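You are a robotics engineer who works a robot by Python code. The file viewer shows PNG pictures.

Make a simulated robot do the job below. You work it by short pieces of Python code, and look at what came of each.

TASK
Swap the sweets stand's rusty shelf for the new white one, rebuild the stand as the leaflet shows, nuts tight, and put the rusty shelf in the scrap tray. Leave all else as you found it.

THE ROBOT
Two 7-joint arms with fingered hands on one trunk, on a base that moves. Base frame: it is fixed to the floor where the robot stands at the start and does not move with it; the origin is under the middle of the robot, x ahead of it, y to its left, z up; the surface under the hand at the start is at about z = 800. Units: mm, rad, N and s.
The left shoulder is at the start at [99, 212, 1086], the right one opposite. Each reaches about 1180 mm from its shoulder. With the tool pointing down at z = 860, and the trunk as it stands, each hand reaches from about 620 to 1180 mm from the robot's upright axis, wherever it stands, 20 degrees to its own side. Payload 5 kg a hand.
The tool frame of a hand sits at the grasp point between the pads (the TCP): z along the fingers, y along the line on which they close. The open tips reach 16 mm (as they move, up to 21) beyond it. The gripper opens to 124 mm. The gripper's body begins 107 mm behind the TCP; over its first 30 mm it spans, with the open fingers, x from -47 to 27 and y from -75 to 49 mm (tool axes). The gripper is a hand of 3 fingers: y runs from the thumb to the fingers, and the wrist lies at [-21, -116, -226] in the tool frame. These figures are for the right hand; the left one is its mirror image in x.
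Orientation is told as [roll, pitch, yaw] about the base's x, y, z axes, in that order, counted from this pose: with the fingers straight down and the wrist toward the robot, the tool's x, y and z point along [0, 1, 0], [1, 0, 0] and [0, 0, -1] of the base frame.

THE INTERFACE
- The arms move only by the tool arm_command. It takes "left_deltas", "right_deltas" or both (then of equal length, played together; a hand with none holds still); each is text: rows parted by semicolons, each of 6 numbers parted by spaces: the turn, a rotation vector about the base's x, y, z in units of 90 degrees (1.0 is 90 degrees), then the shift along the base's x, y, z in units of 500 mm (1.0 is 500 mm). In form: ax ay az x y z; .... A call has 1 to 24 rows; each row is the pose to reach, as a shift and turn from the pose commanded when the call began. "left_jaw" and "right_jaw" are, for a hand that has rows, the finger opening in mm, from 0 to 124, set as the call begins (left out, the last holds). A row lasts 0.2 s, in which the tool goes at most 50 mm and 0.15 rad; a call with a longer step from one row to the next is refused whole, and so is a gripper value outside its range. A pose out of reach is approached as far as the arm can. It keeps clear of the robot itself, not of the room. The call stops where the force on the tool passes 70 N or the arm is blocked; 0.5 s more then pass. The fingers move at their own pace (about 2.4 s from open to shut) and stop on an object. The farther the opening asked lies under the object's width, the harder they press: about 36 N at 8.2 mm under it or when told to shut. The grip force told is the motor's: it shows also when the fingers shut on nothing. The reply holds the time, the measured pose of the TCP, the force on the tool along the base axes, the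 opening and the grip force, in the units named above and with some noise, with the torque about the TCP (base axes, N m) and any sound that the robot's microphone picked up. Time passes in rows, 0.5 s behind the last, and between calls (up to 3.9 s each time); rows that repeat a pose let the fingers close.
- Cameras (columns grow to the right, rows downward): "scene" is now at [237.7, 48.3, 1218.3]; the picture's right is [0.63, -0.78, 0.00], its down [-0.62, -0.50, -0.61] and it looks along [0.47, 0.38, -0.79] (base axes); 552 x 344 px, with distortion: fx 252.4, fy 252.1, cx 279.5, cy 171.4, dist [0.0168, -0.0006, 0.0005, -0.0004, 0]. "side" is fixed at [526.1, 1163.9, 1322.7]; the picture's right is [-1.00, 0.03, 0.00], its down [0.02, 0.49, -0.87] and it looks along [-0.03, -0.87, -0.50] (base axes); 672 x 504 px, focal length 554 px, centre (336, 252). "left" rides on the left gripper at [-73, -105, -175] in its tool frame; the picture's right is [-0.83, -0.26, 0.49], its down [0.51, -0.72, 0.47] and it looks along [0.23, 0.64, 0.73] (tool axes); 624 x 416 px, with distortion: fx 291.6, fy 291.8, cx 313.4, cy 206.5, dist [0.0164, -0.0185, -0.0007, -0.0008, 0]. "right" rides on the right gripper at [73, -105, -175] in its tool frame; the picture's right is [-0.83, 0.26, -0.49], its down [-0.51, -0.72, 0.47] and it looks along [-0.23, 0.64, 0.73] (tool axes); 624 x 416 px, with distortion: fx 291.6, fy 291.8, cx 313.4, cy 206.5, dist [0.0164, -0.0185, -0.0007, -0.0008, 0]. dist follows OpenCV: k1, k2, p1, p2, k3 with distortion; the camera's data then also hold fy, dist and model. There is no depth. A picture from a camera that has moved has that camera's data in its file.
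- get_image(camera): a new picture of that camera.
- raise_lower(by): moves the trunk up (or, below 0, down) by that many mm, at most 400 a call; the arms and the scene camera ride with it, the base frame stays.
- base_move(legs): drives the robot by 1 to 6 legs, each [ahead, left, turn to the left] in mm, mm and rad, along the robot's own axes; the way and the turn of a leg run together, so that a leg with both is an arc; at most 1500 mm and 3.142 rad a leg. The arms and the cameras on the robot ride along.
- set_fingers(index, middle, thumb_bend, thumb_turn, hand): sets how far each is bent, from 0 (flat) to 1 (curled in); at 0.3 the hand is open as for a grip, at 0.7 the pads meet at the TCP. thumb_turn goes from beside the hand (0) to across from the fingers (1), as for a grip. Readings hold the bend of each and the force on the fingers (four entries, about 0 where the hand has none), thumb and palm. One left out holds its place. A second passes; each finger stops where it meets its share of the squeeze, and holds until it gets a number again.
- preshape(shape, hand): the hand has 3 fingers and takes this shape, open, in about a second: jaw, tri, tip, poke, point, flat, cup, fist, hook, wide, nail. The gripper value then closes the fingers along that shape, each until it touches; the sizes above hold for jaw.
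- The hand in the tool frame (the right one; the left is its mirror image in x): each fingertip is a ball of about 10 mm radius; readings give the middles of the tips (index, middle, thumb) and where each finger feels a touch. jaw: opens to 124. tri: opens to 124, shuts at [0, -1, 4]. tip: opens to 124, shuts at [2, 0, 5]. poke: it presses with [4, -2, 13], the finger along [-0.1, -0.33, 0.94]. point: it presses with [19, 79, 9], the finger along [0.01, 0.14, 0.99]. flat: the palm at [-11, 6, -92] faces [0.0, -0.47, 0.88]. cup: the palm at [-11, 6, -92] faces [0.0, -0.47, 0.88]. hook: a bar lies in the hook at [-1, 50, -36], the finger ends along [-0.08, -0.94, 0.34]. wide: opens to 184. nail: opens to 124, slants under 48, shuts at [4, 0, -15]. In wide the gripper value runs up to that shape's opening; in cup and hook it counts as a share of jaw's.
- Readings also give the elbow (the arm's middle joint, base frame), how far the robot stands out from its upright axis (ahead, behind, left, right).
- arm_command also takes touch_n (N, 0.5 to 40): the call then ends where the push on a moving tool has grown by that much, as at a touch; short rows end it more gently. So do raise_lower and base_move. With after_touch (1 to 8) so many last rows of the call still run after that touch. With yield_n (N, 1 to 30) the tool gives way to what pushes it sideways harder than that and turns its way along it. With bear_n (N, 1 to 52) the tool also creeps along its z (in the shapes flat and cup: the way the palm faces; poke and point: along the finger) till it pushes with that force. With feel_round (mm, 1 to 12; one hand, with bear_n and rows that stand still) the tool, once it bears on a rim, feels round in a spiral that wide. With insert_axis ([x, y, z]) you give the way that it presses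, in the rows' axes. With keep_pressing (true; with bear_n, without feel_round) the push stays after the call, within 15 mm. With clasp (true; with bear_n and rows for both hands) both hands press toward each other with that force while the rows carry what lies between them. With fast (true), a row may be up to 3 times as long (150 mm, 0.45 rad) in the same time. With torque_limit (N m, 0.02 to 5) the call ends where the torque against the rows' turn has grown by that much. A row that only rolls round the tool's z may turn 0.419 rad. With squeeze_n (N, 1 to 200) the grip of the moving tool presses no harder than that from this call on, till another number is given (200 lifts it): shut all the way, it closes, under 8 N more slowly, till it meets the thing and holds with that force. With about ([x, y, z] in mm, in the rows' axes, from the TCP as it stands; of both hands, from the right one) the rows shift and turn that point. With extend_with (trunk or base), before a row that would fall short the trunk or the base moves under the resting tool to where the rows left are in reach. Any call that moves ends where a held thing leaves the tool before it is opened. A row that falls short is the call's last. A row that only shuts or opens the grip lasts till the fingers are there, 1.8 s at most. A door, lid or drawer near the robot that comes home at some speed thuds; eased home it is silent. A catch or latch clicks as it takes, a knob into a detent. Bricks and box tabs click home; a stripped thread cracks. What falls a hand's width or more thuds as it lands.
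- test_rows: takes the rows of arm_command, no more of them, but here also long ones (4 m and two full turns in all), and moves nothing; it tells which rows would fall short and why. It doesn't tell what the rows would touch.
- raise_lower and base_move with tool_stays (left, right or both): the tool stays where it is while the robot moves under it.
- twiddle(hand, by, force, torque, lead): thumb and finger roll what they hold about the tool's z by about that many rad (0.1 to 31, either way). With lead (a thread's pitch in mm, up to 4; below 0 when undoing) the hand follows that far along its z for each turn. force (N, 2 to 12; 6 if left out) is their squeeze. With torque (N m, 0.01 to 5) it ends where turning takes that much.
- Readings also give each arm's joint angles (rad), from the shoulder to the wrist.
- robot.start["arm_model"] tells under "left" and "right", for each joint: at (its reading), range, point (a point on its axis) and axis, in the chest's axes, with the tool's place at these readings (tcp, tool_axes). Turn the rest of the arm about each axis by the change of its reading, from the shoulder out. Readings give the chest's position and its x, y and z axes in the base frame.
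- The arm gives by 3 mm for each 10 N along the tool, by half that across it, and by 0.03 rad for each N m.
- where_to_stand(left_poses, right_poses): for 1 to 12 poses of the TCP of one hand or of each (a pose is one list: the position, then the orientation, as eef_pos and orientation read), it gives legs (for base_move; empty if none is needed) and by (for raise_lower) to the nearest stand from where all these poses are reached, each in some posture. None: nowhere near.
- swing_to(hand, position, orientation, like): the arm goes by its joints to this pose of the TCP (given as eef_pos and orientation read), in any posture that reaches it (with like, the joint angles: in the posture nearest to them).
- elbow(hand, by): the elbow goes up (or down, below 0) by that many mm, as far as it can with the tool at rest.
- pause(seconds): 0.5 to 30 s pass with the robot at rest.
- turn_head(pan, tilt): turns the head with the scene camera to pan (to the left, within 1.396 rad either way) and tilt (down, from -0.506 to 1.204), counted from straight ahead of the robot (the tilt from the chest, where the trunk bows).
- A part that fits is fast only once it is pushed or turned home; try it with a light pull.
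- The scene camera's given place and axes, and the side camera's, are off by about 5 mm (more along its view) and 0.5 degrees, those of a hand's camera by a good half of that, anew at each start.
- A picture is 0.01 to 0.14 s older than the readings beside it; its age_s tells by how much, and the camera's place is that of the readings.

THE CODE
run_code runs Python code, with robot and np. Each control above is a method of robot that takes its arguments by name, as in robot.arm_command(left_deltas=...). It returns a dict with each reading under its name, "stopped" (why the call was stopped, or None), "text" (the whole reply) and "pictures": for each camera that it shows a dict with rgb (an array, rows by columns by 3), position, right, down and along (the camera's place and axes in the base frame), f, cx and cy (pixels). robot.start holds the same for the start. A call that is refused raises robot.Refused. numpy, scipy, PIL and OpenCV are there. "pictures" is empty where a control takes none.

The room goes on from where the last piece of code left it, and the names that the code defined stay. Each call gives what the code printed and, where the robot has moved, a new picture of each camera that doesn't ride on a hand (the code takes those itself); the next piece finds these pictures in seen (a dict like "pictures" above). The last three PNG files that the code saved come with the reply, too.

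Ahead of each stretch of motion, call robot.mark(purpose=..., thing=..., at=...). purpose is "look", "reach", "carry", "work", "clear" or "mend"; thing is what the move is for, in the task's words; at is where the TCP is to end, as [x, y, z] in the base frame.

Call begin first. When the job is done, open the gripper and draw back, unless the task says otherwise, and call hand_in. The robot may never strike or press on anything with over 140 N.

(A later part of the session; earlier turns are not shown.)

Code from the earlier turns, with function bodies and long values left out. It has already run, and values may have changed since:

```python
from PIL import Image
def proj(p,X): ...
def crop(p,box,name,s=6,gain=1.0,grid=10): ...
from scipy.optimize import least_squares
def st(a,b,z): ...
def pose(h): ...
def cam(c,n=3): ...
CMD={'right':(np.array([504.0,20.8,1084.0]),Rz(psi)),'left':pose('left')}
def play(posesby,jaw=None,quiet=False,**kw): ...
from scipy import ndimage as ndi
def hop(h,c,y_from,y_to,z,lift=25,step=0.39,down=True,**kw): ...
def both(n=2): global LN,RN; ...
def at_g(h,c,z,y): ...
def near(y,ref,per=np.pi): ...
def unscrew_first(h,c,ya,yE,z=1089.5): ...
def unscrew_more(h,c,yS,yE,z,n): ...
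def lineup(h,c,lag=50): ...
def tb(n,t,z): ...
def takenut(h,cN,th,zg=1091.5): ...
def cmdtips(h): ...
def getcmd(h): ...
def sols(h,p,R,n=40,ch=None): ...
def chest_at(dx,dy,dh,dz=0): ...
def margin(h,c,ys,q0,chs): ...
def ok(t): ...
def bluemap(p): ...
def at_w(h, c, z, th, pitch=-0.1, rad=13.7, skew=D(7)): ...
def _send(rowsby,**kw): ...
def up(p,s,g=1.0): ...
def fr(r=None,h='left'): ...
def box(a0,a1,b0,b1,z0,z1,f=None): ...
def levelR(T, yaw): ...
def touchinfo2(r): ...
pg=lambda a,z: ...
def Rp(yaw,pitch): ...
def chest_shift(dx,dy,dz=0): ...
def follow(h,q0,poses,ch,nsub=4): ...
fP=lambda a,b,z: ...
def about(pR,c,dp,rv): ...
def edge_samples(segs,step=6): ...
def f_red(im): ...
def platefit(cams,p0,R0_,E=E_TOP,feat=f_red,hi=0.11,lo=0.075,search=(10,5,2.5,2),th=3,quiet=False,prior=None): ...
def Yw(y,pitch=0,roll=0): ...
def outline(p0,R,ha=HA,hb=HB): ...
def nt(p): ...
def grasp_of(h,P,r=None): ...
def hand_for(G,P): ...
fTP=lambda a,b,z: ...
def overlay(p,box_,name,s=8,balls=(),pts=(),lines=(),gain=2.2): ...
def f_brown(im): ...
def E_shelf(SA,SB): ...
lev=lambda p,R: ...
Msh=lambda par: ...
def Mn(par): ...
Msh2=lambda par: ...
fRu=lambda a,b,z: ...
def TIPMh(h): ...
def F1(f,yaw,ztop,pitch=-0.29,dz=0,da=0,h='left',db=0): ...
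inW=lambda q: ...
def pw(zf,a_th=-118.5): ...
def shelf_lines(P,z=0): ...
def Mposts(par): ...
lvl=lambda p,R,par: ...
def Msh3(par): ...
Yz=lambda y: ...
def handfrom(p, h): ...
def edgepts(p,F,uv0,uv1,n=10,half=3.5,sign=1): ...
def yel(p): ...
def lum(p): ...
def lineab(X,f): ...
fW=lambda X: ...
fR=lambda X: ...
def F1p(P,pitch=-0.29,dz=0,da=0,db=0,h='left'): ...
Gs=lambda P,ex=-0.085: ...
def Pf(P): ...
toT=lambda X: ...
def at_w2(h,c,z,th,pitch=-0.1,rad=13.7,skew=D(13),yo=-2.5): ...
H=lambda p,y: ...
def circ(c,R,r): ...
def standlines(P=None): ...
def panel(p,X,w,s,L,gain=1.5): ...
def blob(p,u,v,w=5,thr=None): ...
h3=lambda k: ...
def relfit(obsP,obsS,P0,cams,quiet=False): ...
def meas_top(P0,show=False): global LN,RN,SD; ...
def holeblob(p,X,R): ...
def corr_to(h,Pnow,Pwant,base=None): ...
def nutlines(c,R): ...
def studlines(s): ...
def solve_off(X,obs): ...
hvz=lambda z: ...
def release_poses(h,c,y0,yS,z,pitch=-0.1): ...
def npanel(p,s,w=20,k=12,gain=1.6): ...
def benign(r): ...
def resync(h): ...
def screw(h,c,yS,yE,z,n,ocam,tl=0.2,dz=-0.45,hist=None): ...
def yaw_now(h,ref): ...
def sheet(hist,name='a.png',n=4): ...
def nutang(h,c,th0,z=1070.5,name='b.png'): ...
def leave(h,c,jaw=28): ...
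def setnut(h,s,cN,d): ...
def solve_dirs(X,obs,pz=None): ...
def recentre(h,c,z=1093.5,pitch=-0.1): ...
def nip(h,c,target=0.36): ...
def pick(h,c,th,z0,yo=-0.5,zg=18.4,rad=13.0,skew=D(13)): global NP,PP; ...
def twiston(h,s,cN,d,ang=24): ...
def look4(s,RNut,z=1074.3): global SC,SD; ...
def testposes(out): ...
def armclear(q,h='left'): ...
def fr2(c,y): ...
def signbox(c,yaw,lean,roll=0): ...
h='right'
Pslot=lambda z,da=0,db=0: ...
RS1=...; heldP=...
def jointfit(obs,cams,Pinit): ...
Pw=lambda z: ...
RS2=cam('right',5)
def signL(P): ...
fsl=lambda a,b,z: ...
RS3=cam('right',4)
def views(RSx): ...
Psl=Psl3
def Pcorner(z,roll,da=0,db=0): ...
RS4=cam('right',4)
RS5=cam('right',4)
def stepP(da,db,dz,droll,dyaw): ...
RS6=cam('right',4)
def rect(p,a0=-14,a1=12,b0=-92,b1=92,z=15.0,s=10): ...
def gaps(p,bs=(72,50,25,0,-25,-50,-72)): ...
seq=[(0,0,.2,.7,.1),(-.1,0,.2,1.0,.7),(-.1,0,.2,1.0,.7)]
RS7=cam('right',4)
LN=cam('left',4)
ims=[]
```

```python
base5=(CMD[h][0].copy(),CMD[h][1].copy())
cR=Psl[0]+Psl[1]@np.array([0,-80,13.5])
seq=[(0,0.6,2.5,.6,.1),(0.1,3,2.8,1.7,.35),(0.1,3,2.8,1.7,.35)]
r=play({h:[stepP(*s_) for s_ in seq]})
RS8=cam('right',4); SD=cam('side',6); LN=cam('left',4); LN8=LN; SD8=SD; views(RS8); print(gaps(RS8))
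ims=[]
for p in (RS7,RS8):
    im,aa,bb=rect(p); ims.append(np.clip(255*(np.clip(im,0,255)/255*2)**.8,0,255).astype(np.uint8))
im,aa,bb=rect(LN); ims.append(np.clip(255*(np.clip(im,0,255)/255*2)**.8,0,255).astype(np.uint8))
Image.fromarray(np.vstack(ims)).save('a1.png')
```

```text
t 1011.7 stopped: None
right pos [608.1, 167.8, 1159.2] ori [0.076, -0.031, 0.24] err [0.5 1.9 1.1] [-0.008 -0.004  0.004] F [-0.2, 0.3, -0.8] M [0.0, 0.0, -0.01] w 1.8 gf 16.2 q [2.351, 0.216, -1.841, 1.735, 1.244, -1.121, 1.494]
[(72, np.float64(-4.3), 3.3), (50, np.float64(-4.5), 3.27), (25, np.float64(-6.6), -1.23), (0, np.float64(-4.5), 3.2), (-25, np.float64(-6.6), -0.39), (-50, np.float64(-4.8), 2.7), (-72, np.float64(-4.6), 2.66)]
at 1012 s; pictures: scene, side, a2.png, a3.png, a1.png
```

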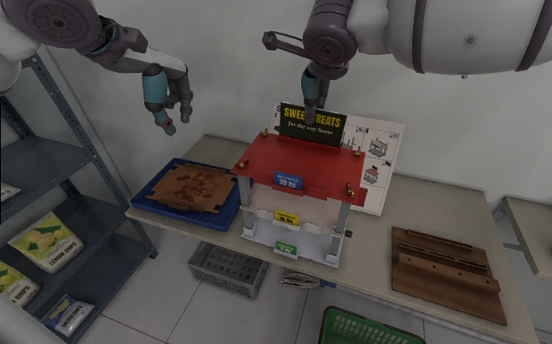

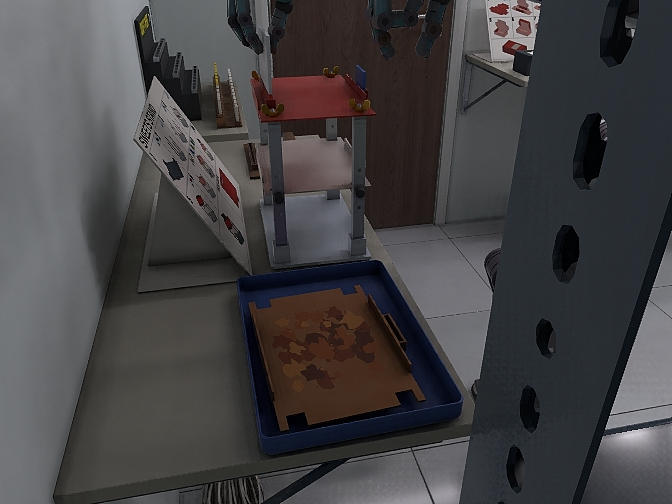

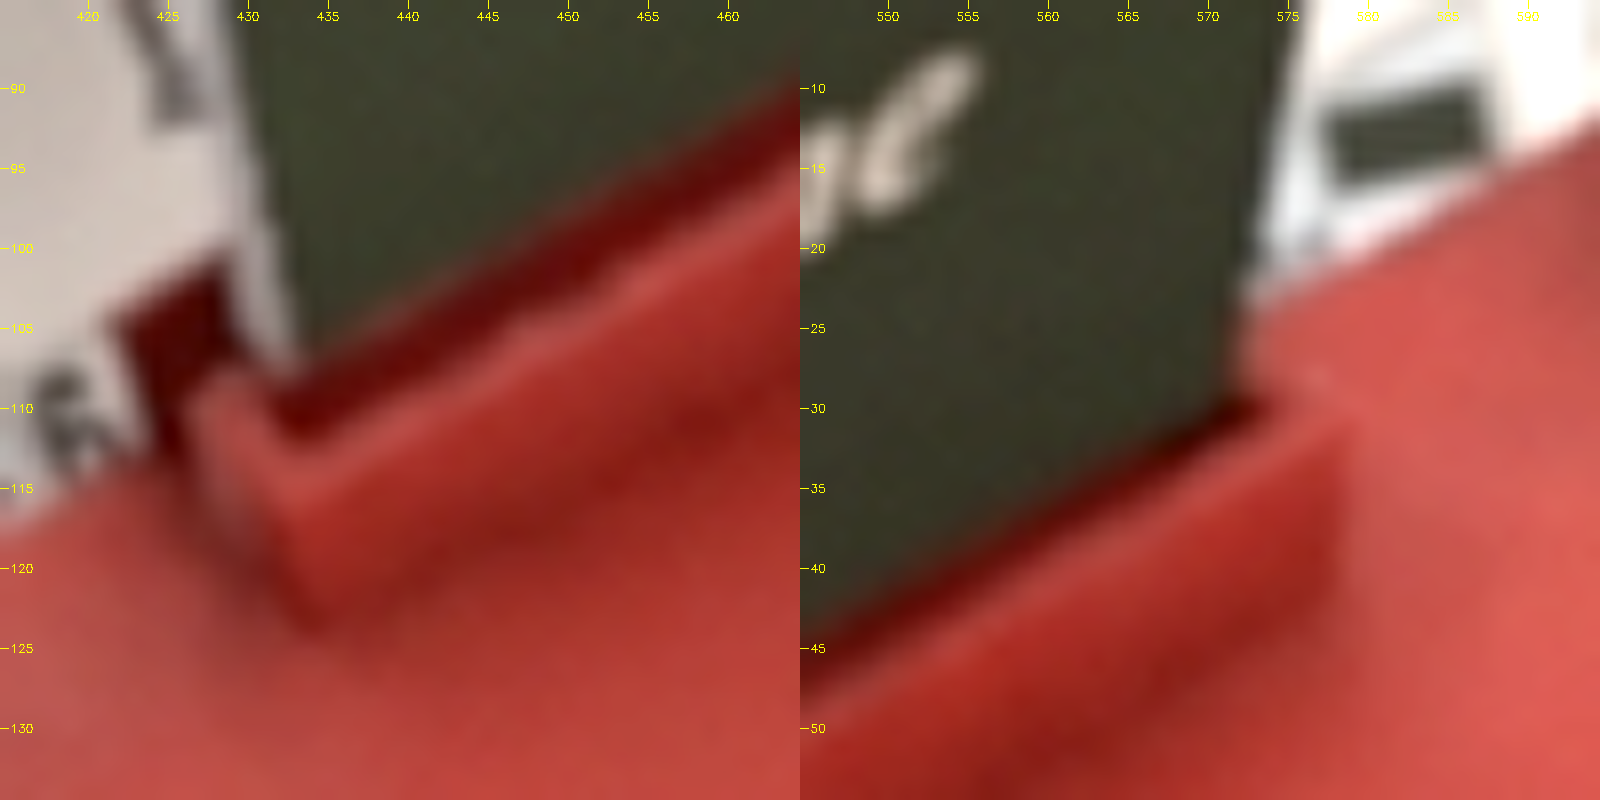

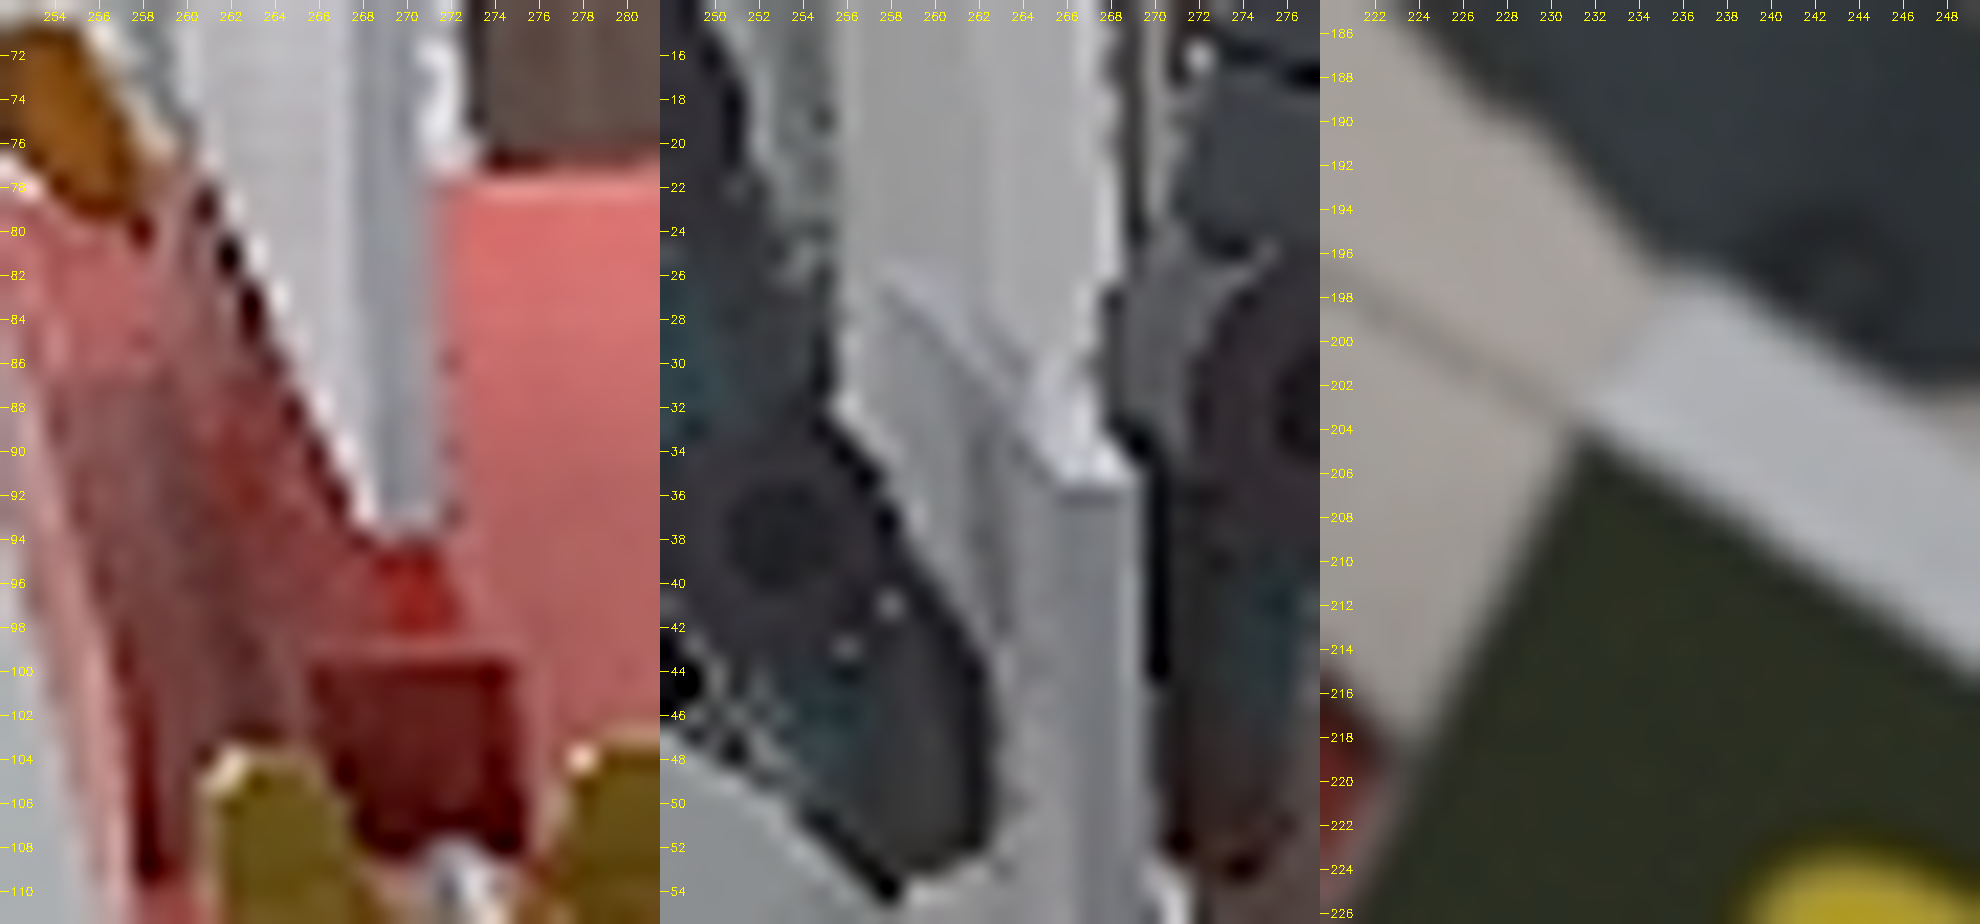

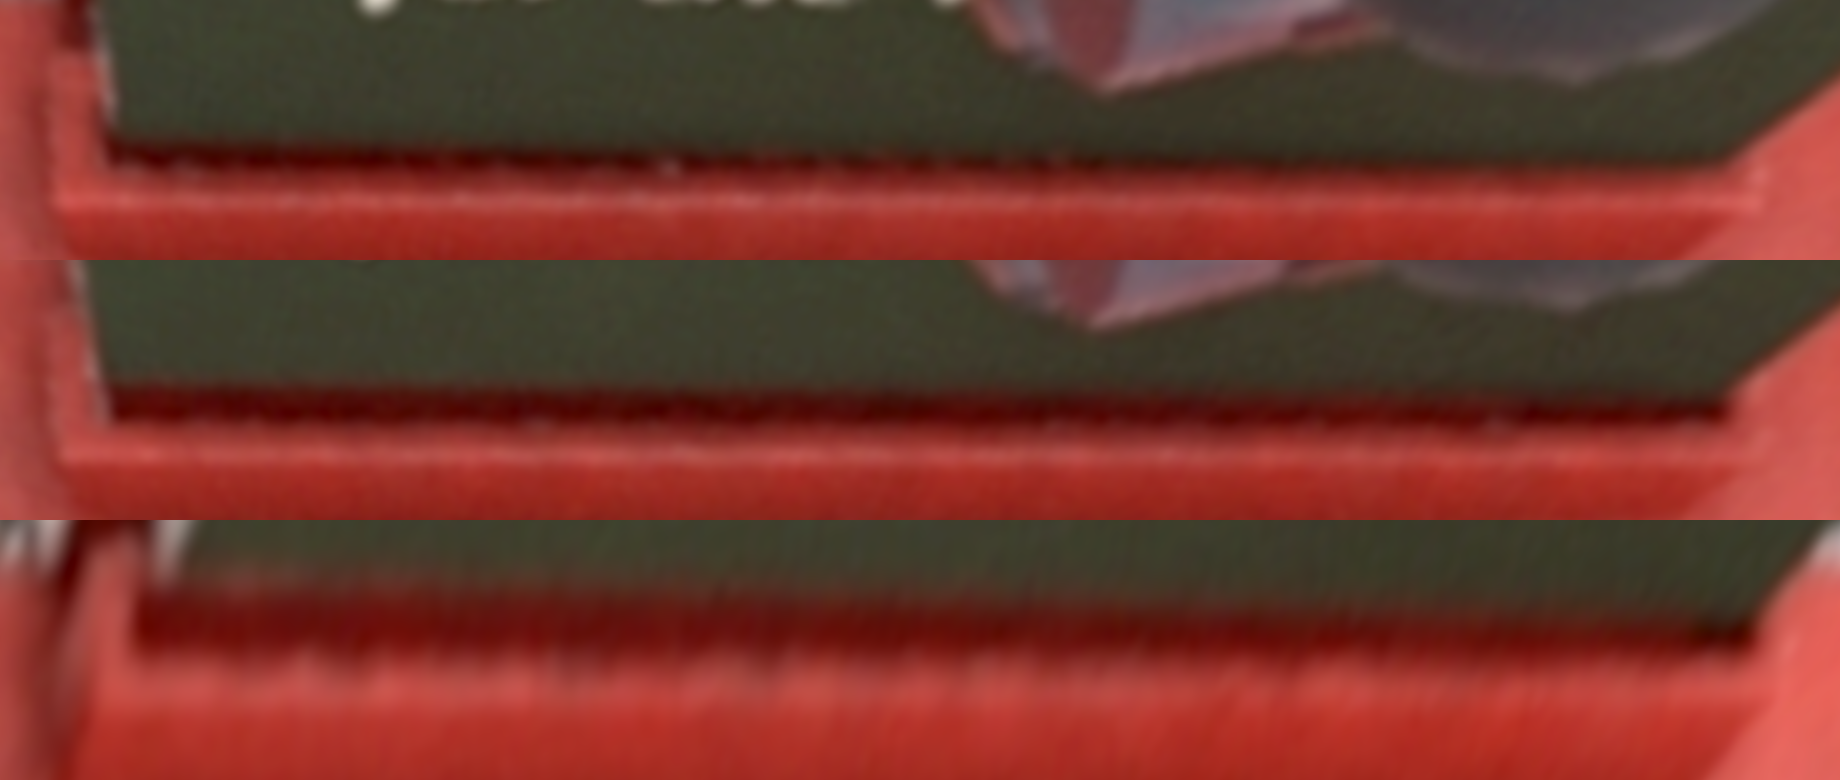

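```python
from scipy.special import erf
def gapfit(p,b,half=9):
    im,aa,bb=rect(p,a0=-8.5,a1=10); pr_=im[:,abs(bb-b)<half].mean(1); pr_=(np.clip(pr_,1,255)/255)**1.0*255
    def mod(x):
        e1,e2,s=x; S1=.5*(1+erf((aa-e1)/s/1.414)); S2=.5*(1+erf((e2-aa)/s/1.414)); return np.c_[S1,1-S1-S2,S2]
    m=aa>np.array(-6.6+ (gapfit.e2+4))
    def f(x):
        A=mod(x)[m]; c=np.linalg.lstsq(A,pr_[m],rcond=None)[0]; c=np.clip(c,0,255); return (A@c-pr_[m]).ravel()
    s=least_squares(f,[gapfit.e2+3,gapfit.e2,.7]); return s.x
def ends(pR,pL,e2R=-4.4,e2L=-2.0):
    out=[]
    for b in (68,35,0,-35,-68):
        gapfit.e2=e2R; xr=gapfit(pR,b); gapfit.e2=e2L; xl=gapfit(pL,b)
        cr=Psl[1].T@(pR['position']-Psl[0]); cl=Psl[1].T@(pL['position']-Psl[0])
        kr=-(cr[0]+3)/(cr[2]-15); kl=-(cl[0]+3)/(cl[2]-15)
        GR,GL=xr[0]-xr[1],xl[0]-xl[1]; hh=(GL-GR)/(kl-kr); out.append((b,hh,GR-kr*hh)); print(b,xr.round(2),xl.round(2),'h %.1f g %.1f'%(hh,GR-kr*hh))
    o=np.array(out); kh=np.polyfit(o[:,0],o[:,1],1); kg=np.polyfit(o[:,0],o[:,2],1)
    print('left h %.1f g %.1f   right h %.1f g %.1f'%(np.polyval(kh,80),np.polyval(kg,80),np.polyval(kh,-80),np.polyval(kg,-80)))
ends(RS8,LN8)
for p,e in ((RS2,-3.5),(RS3,-4),(RS4,-4.9),(RS5,-5),(RS6,-3.9),(RS7,-5.1)):
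    gapfit.e2=e; print([round(float(np.subtract(*gapfit(p,b)[:2])),1) for b in (68,35,0,-35,-68)])
# slot width from the empty slot in RS1
im,aa,bb=rect(RS1); pr_=im[:,abs(bb-72)<5].mean(1); print(np.c_[aa,pr_][::5].round(1)[8:48])
```

```text
68 [-0.48 -4.95  1.15] [ 5.23 -2.15  1.68] h 5.4 g 2.1
35 [-0.77 -5.17  1.26] [ 5.06 -2.54  1.83] h 5.9 g 1.8
0 [-1.04 -5.42  1.34] [ 4.15 -2.32  1.76] h 3.9 g 2.7
-35 [-1.09 -5.62  1.66] [ 3.05 -2.39  1.78] h 1.7 g 3.8
-68 [-0.82 -5.36  1.67] [ 2.39 -2.6   1.79] h 0.8 g 4.2
left h 6.7 g 1.5   right h 0.4 g 4.4
[3.0, 3.2, 2.9, 17.7, 9.3]
[6.8, 6.1, 4.6, 20.2, 8.6]
[4.4, 4.3, 3.9, 21.2, 3.8]
[3.2, 3.3, 3.0, 11.6, 10.4]
[3.2, 3.3, 3.4, 11.1, 8.7]
[3.8, 3.5, 3.3, 12.2, 11.0]
[[  8.   20.8  19.9  13.1]
 [  7.5  22.3  19.   12.5]
 [  7.   25.4  18.3  12.1]
 [  6.5  30.9  18.   12.3]
 [  6.   38.3  18.3  13.3]
 [  5.5  46.7  19.6  15.4]
 [  5.   55.7  22.3  18.7]
 [  4.5  63.   24.5  21.6]
 [  4.   65.4  23.3  21. ]
 [  3.5  62.6  18.4  16.4]
 [  3.   57.9  12.7  10.6]
 [  2.5  54.    8.7   6.7]
 [  2.   52.    6.8   5. ]
 [  1.5  50.8   6.    4.4]
 [  1.   49.5   5.7   4.2]
 [  0.5  48.    5.3   3.9]
 [  0.   46.7   5.    3.6]
 [ -0.5  45.    5.    3.6]
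 [ -1.   42.5   4.9   3.6]
 [ -1.5  38.7   3.9   2.8]
 [ -2.   33.8   1.7   1. ]
 [ -2.5  30.4   0.2  -0.3]
 [ -3.   32.7   2.4   1.2]
 [ -3.5  42.2   9.1   7.1]
 [ -4.   55.2  17.   14.8]
 [ -4.5  66.2  22.2  19.7]
 [ -5.   73.   24.1  21.2]
 [ -5.5  77.3  24.7  21.6]
 [ -6.   82.1  26.8  23.7]
 [ -6.5  87.8  30.7  27.6]
 [ -7.   90.8  32.7  29.6]
 [ -7.5  88.5  29.6  26.4]
 [ -8.   82.3  23.1  19.9]
 [ -8.5  76.5  17.7  14.5]
 [ -9.   73.2  15.1  11.9]
 [ -9.5  71.6  14.5  11. ]
 [-10.   70.2  14.1  10.6]
 [-10.5  68.5  13.3  10. ]
 [-11.   66.6  12.7   9.5]
 [-11.5  64.6  12.3   9.2]]
at 1012 s; pictures: none, as the robot has not moved
```

```python
def gap2(p,b,half=10,show=False):
    im,aa,bb=rect(p,a0=-10,a1=12); pr_=im[:,abs(bb-b)<half].mean(1); G=pr_[:,1]; R_=pr_[:,0]
    m=(aa<5)&(aa>-6); k=np.where(m,G,999).argmin(); g0=G[k]
    ref=np.median(G[max(k-75,0):max(k-55,3)]); gm=max(g0,4.)
    i=k
    while G[i]<(ref+gm)/2 and i>0: i-=1
    j=k; rim=G[min(k+22,len(G)-1):].max()*0+np.median(G[(aa<aa[k]-1.5)][:25]) 
    j0=np.where((aa<aa[k])&(aa>-8),R_+3*G,-9).argmax()   # bright outer edge of the rim
    if show: print(np.c_[aa,R_,G][::5].round(1).T)
    return aa[i],aa[j0],g0,ref
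np.set_printoptions(linewidth=250,suppress=True)
for nm,p in (('R8',RS8),('L8',LN8),('R7',RS7),('R6',RS6),('R5',RS5),('R4',RS4),('R3',RS3),('R2',RS2)):
    print(nm,[tuple(np.round(gap2(p,b)[:2],1).tolist()) for b in (68,35,0,-35,-68)])
gap2(RS8,-68,show=True); gap2(LN8,-68,show=True); gap2(LN8,68,show=True);gap2(RS8,68,show=True)
```

```text
R8 [(-0.3, -7.4), (-0.6, -7.5), (-0.8, -7.6), (-1.1, -7.6), (-1.2, -7.6)]
L8 [(5.0, -5.2), (4.8, -5.3), (4.1, -5.3), (3.2, -5.2), (2.6, -5.4)]
R7 [(-1.9, -8.0), (-2.4, -8.0), (-2.8, -8.0), (-3.0, -8.0), (-2.8, -8.0)]
R6 [(-1.3, -7.0), (-1.6, -7.1), (-1.5, -7.1), (-1.5, -7.2), (-1.6, -7.2)]
R5 [(-2.3, -8.0), (-2.8, -8.0), (-3.1, -8.0), (-3.2, -8.0), (-3.2, -8.0)]
R4 [(-1.1, -8.0), (-1.4, -8.0), (-1.6, -8.0), (-2.0, -8.0), (-2.2, -8.0)]
R3 [(1.8, -6.8), (1.1, -6.9), (0.3, -7.0), (-1.9, -7.1), (-2.0, -7.1)]
R2 [(-1.0, -6.6), (-1.2, -6.7), (-1.3, -6.7), (-1.5, -6.7), (-1.3, -6.6)]
[[12.  11.5 11.  10.5 10.   9.5  9.   8.5  8.   7.5  7.   6.5  6.   5.5  5.   4.5  4.   3.5  3.   2.5  2.   1.5  1.   0.5  0.  -0.5 -1.  -1.5 -2.  -2.5 -3.  -3.5 -4.  -4.5 -5.  -5.5 -6.  -6.5 -7.  -7.5 -8.  -8.5 -9.  -9.5]
 [30.1 31.1 32.2 33.  33.1 32.5 31.5 30.  28.2 26.1 24.1 22.7 22.1 21.9 21.8 21.7 21.6 21.5 21.5 21.5 21.4 21.1 20.7 20.4 20.4 20.7 21.5 22.9 24.6 26.1 27.6 30.5 36.2 44.8 54.1 62.2 69.1 75.7 81.9 86.  86.5 84.1 81.1 78.8]
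 [26.7 27.2 27.8 28.2 28.  27.3 26.3 25.2 24.  22.4 20.9 20.  19.6 19.4 19.5 19.5 19.4 19.3 19.3 19.3 19.3 19.  18.4 17.5 16.4 14.7 12.7 10.6  8.3  5.7  3.4  2.4  4.3  8.6 13.3 16.8 19.5 22.4 25.3 26.9 25.8 22.5 19.  16.7]]
[[12.  11.5 11.  10.5 10.   9.5  9.   8.5  8.   7.5  7.   6.5  6.   5.5  5.   4.5  4.   3.5  3.   2.5  2.   1.5  1.   0.5  0.  -0.5 -1.  -1.5 -2.  -2.5 -3.  -3.5 -4.  -4.5 -5.  -5.5 -6.  -6.5 -7.  -7.5 -8.  -8.5 -9.  -9.5]
 [20.6 20.7 20.8 20.8 20.7 20.6 20.4 20.3 20.3 20.2 20.3 20.4 20.8 21.4 22.1 23.  24.2 25.6 27.3 29.  30.8 32.7 34.7 37.  39.9 43.6 48.2 53.7 59.7 65.9 72.  77.8 83.  87.2 90.2 91.8 92.2 91.7 90.7 89.7 88.8 88.1 87.4 86.6]
 [20.4 20.4 20.4 20.4 20.3 20.3 20.2 20.  19.8 19.5 19.2 19.  18.7 18.3 17.7 16.8 15.8 14.6 13.2 11.6  9.9  8.1  6.5  5.2  4.7  5.1  6.6  9.1 12.  15.2 18.2 21.  23.4 25.1 25.9 25.6 24.6 23.1 21.5 20.  18.9 18.2 17.7 17.3]]
[[12.  11.5 11.  10.5 10.   9.5  9.   8.5  8.   7.5  7.   6.5  6.   5.5  5.   4.5  4.   3.5  3.   2.5  2.   1.5  1.   0.5  0.  -0.5 -1.  -1.5 -2.  -2.5 -3.  -3.5 -4.  -4.5 -5.  -5.5 -6.  -6.5 -7.  -7.5 -8.  -8.5 -9.  -9.5]
 [31.  30.8 30.7 30.6 30.8 31.2 32.  33.2 34.6 36.3 38.  39.4 40.4 40.9 40.9 40.6 40.3 40.2 40.3 40.6 41.  41.6 42.6 44.1 46.5 50.  54.4 59.7 65.2 70.6 75.7 80.4 84.4 87.6 89.7 90.7 90.4 89.3 87.7 86.  84.7 83.6 82.8 82. ]
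 [27.5 27.1 26.6 26.1 25.5 24.8 24.1 23.4 22.7 22.  21.1 19.8 18.1 15.8 13.2 10.7  8.4  6.7  5.4  4.6  4.1  3.8  3.8  4.2  5.4  7.4 10.2 13.5 17.  20.3 23.2 25.7 27.7 28.9 29.3 28.8 27.5 25.6 23.3 21.1 19.4 18.3 17.6 17.2]]
[[12.  11.5 11.  10.5 10.   9.5  9.   8.5  8.   7.5  7.   6.5  6.   5.5  5.   4.5  4.   3.5  3.   2.5  2.   1.5  1.   0.5  0.  -0.5 -1.  -1.5 -2.  -2.5 -3.  -3.5 -4.  -4.5 -5.  -5.5 -6.  -6.5 -7.  -7.5 -8.  -8.5 -9.  -9.5]
 [22.2 22.2 22.2 22.2 22.1 22.1 22.2 22.2 22.1 22.1 22.1 22.1 22.1 22.1 22.1 22.1 22.2 22.2 22.  22.  22.1 22.6 23.9 25.7 27.3 28.2 28.6 29.5 30.8 31.4 31.9 34.7 41.2 49.9 58.2 65.  71.  77.4 83.1 85.6 84.  79.8 76.1 74.1]
 [23.5 23.5 23.4 23.4 23.4 23.4 23.4 23.2 22.9 22.6 22.7 22.7 22.4 22.2 22.3 22.4 22.4 22.2 22.  22.  21.8 21.2 20.4 18.9 16.2 12.1  7.6  4.5  3.   2.1  1.7  2.9  6.7 11.5 15.5 18.3 20.8 24.2 27.7 28.5 25.5 20.7 16.9 15.1]]
at 1012 s; pictures: none, as the robot has not moved
```

```python
base5=(CMD[h][0].copy(),CMD[h][1].copy())
cR=Psl[0]+Psl[1]@np.array([0,-79,16.5]); zb=pose(h)[0][2]
seq=[(-.9,0.2,-.3,0.2,-.45),(-.9,0.3,-1.2,.3,-.45),(-.9,0.3,-2.5,.3,-.45),(-.9,0.3,-4,.3,-.45),(-.9,0.3,-5.3,.3,-.45),(-.9,0.3,-5.3,.3,-.45)]
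r=play({h:[stepP(*s_) for s_ in seq]},touch_n=2.0)
if r['stopped']: resync(h)
print('down',zb-pose(h)[0][2])
RS9=cam('right',4); SD=cam('side',6); LN=cam('left',4); LN9=LN; SD9=SD; views(RS9); print(gaps(RS9))
def strips(ps_):
    Image.fromarray(np.vstack([np.clip(255*(np.clip(rect(p)[0],0,255)/255*2)**.8,0,255).astype(np.uint8) for p in ps_])).save('a1.png')
strips((RS8,RS9,LN8,LN9))
```

```text
t 1013.1 stopped: None
right pos [607.9, 167.0, 1153.2] ori [0.085, -0.03, 0.231] err [ 0.6  1.2 -0.1] [-0.005 -0.001  0.003] F [0.2, 0.1, -0.9] M [-0.02, 0.0, 0.01] w 1.8 gf 16.1 q [2.342, 0.22, -1.843, 1.74, 1.234, -1.121, 1.513]
down 6.0
[(72, np.float64(-3.9), 1.76), (50, np.float64(-6.2), 1.26), (25, np.float64(-6.3), 0.93), (0, np.float64(-6.3), 0.81), (-25, np.float64(-6.3), 0.99), (-50, np.float64(-6.4), 0.7), (-72, np.float64(-4.2), 1.09)]
at 1013 s; pictures: scene, side, a2.png, a3.png, a1.png
```

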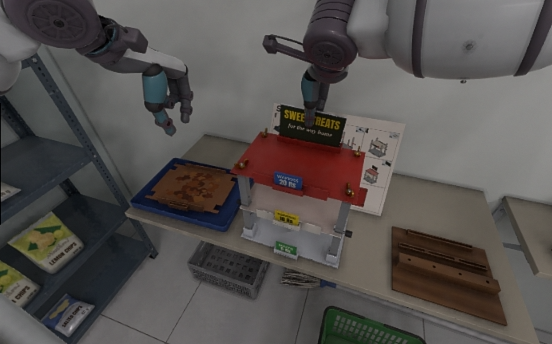

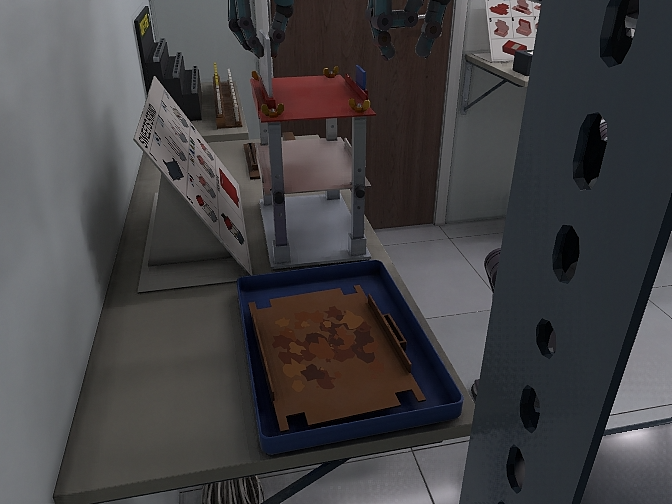

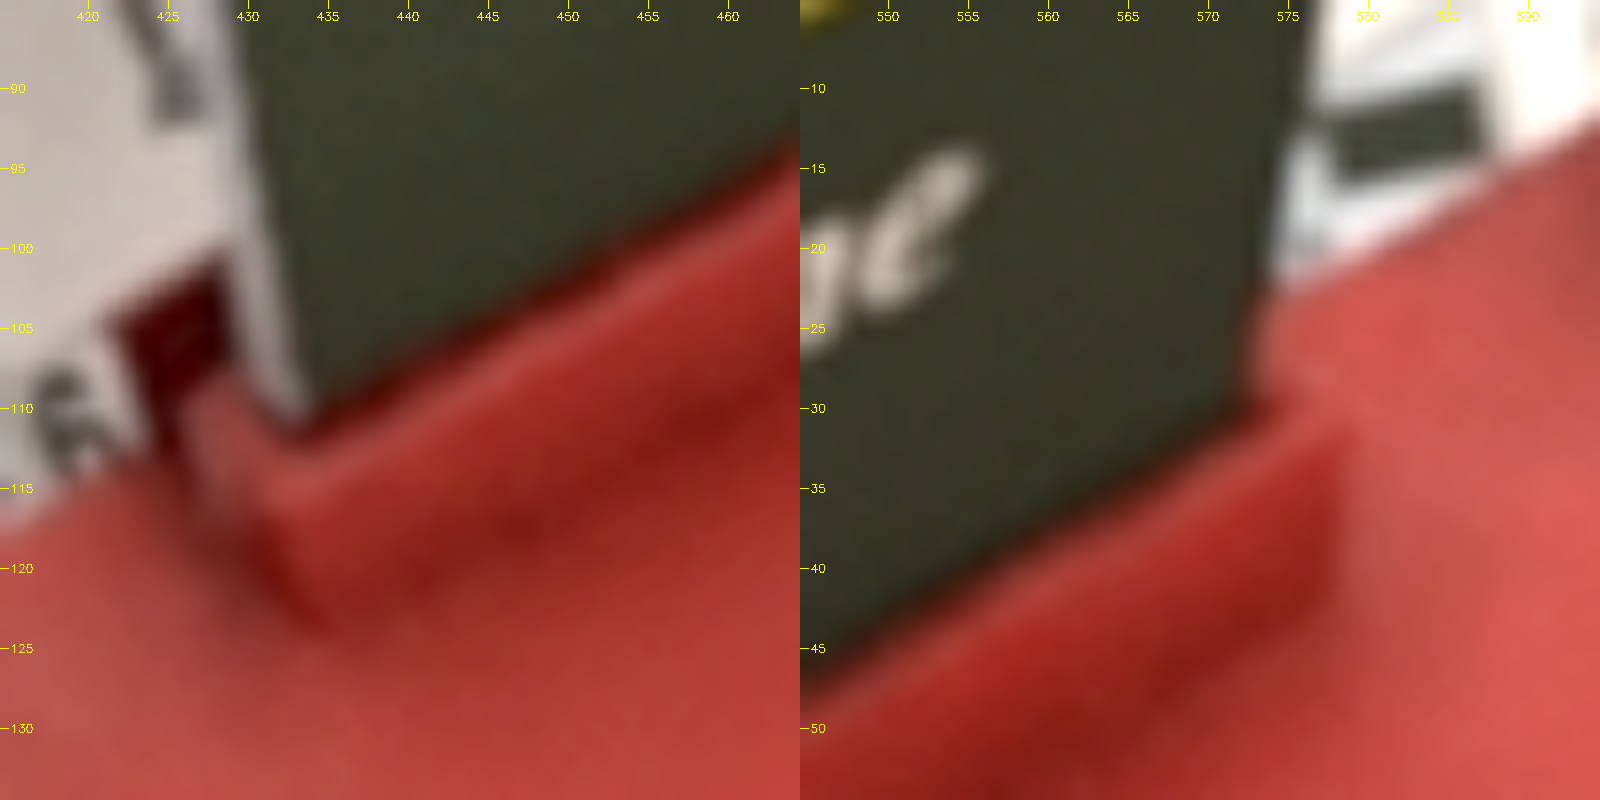

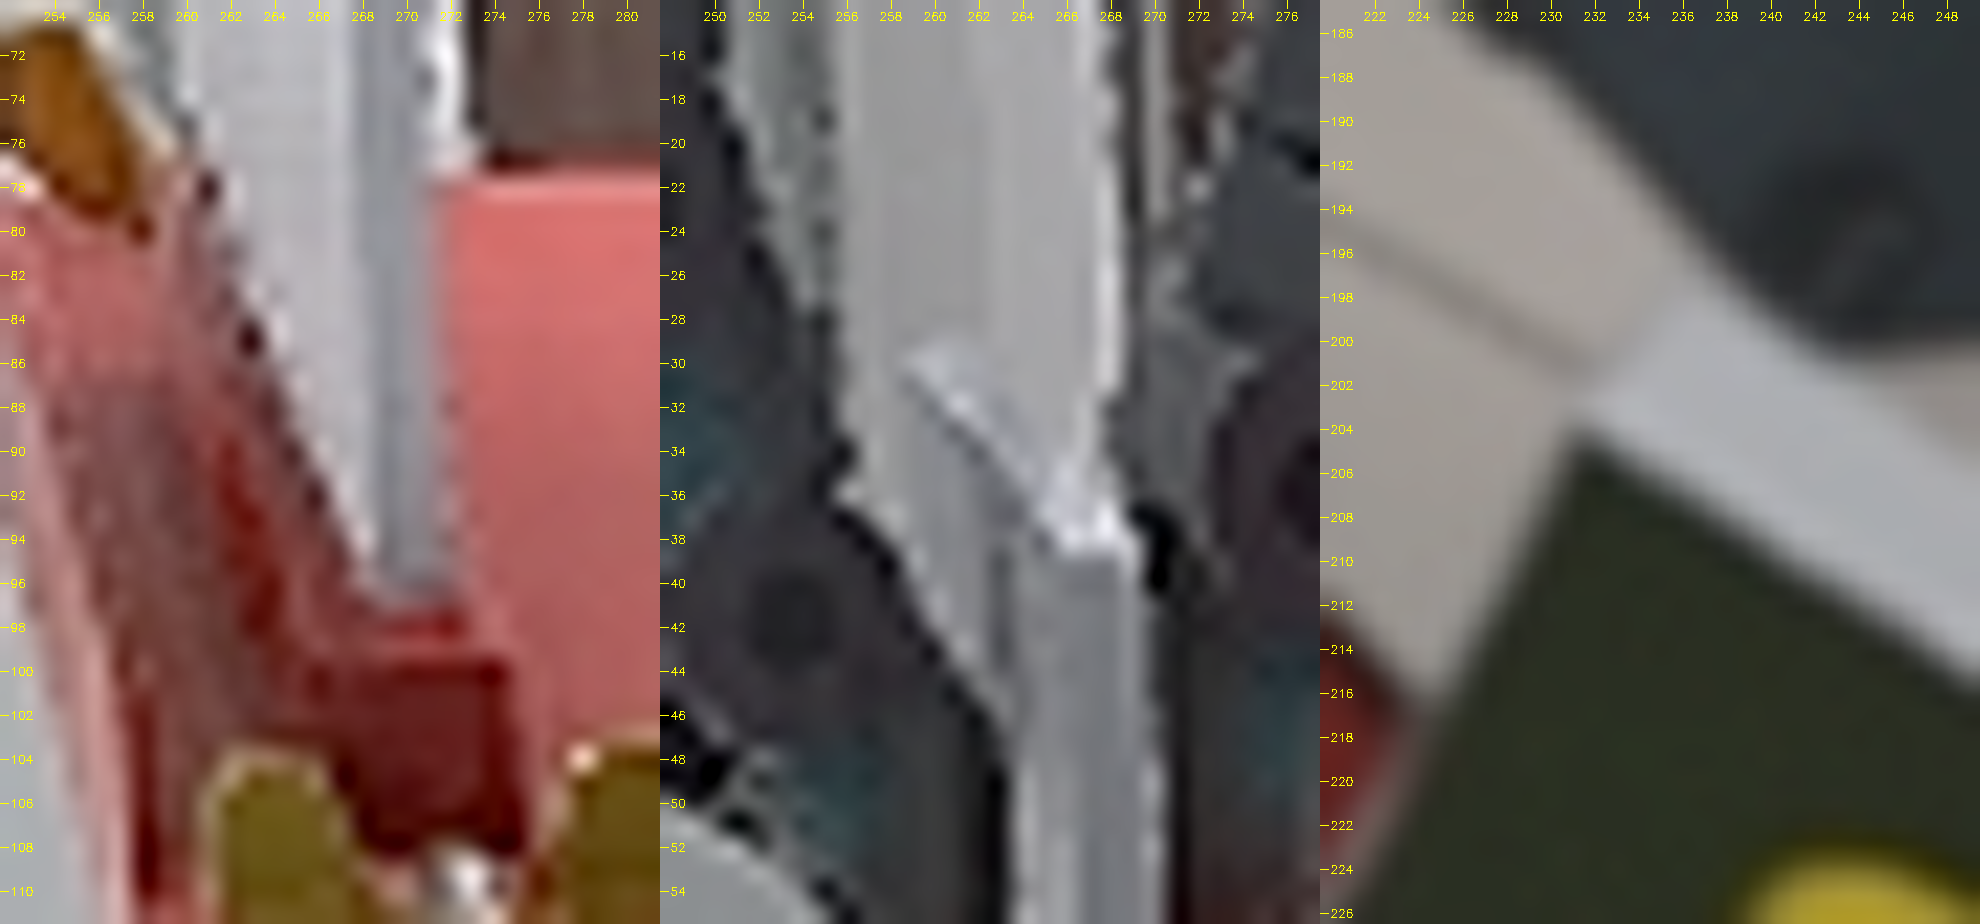

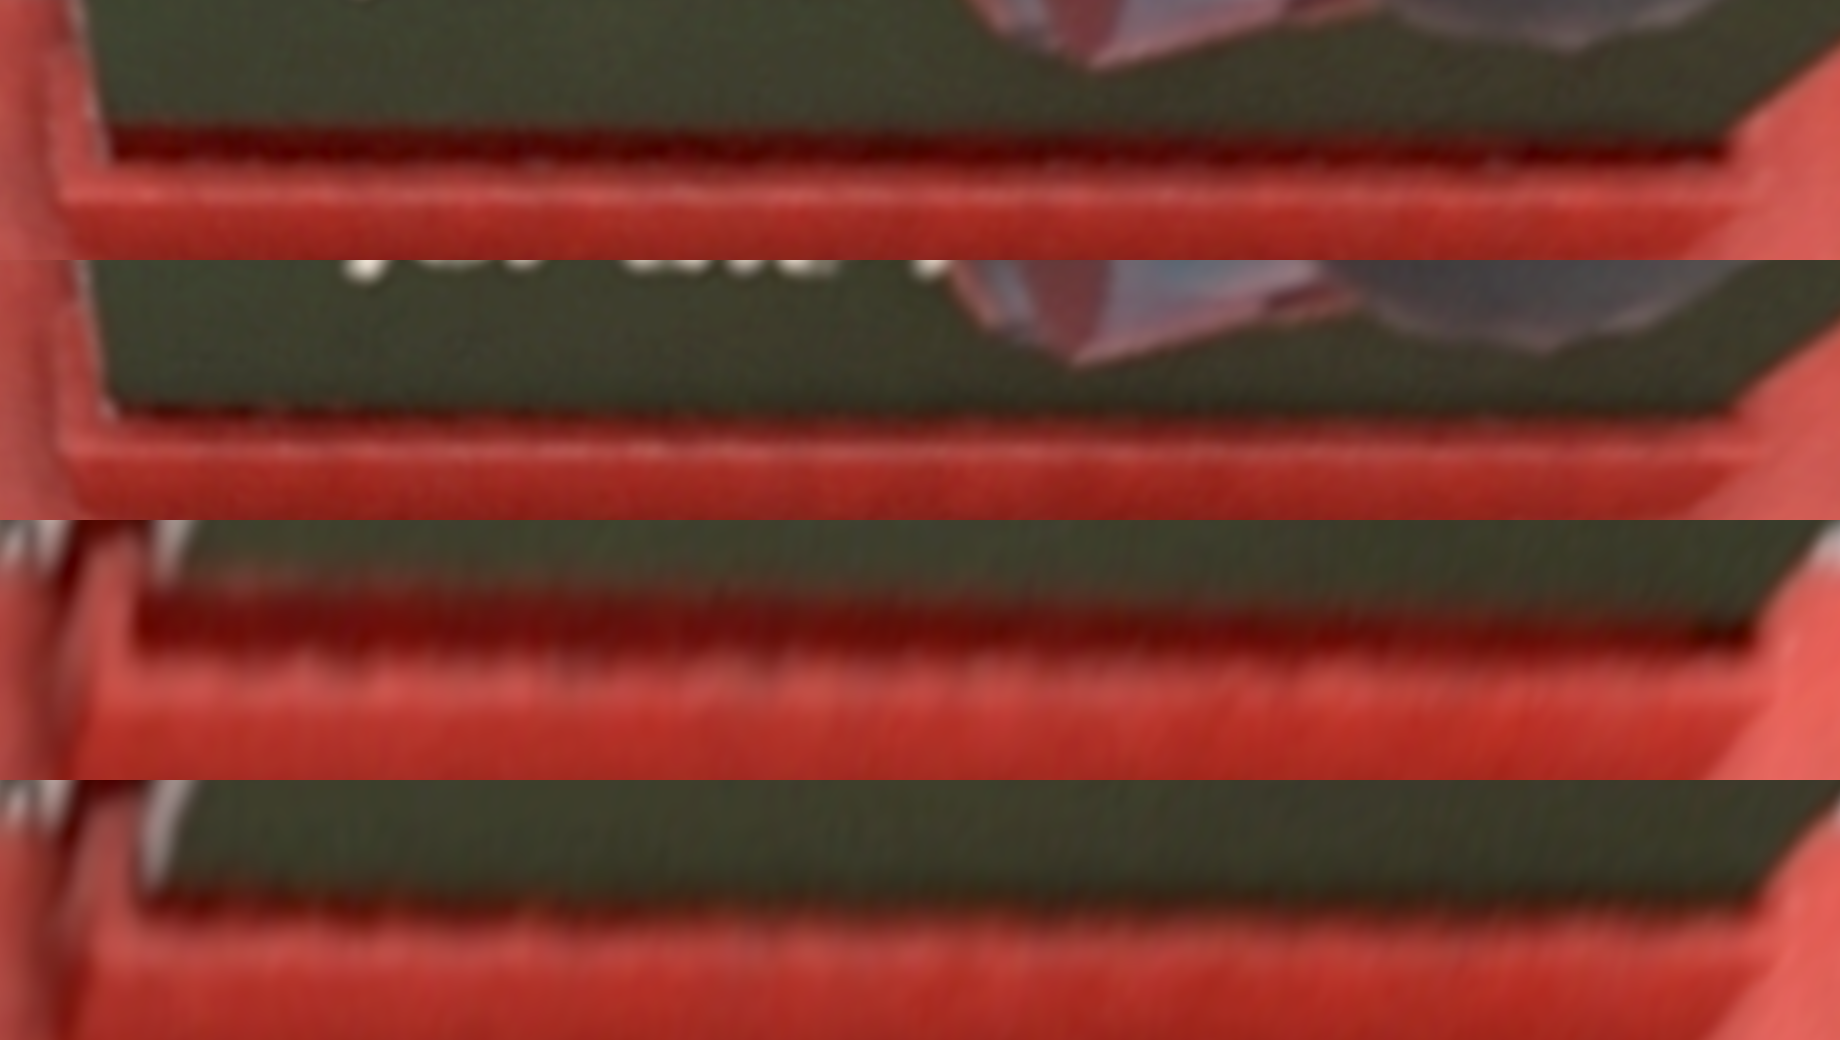

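```python
base5=(CMD[h][0].copy(),CMD[h][1].copy())
cR=Psl[0]+Psl[1]@np.array([0,-79,10.5]); zb=pose(h)[0][2]
seq=[(0,-1.2,0,0,0),(0,-1.3,0,-.4,0),(0,-1.3,0,-1.0,0),(0,-1.3,-.3,-1.6,0),(0,-1.2,-1,-2.2,0),(0,-1.,-2.5,-2.5,0),(0,-.9,-4.5,-2.6,0),(0,-.9,-6.5,-2.6,0),(0,-.9,-8.5,-2.6,0),(0,-.9,-10.3,-2.6,0),(0,-.9,-12,-2.6,0),(0,-.9,-13.5,-2.6,0),(0,-.9,-15,-2.6,0)]
r=play({h:[stepP(*s_) for s_ in seq]},touch_n=3.0)
if r['stopped']: resync(h)
print('down',zb-pose(h)[0][2])
RS10=cam('right',4); SD=cam('side',6); LN=cam('left',4); SC=cam('scene',4)
i1=crop(RS10,(170,185,380,365),'tmp.png',4,1.8); i2=crop(LN,(400,0,610,180),'tmp.png',4,1.8)
a_=np.hstack([panel(SD,st(70,0,1115),45,8,signL(Pw(0)),gain=1.6),panel(SC,st(70,0,1115),45,8,signL(Pw(0)),gain=1.6)])
Image.fromarray(np.hstack([i1,i2])).save('a1.png'); Image.fromarray(a_).save('a2.png')
```

```text
t 1016.3 stopped: stopped in row 12 (right hand): the force on the tool changed by as much as was asked; the commanded pose now lies on the row's line, as far along as the tool got
right pos [607.7, 169.8, 1138.6] ori [0.042, -0.034, 0.23] err [0.  0.2 0.4] [0. 0. 0.] F [0.2, 1.1, 1.2] M [-0.01, -0.02, 0.02] w 1.9 gf 15.6 q [2.356, 0.19, -1.868, 1.733, 1.227, -1.136, 1.515]
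down 14.600000000000136
at 1016 s; pictures: scene, side, tmp.png, a1.png, a2.png
```

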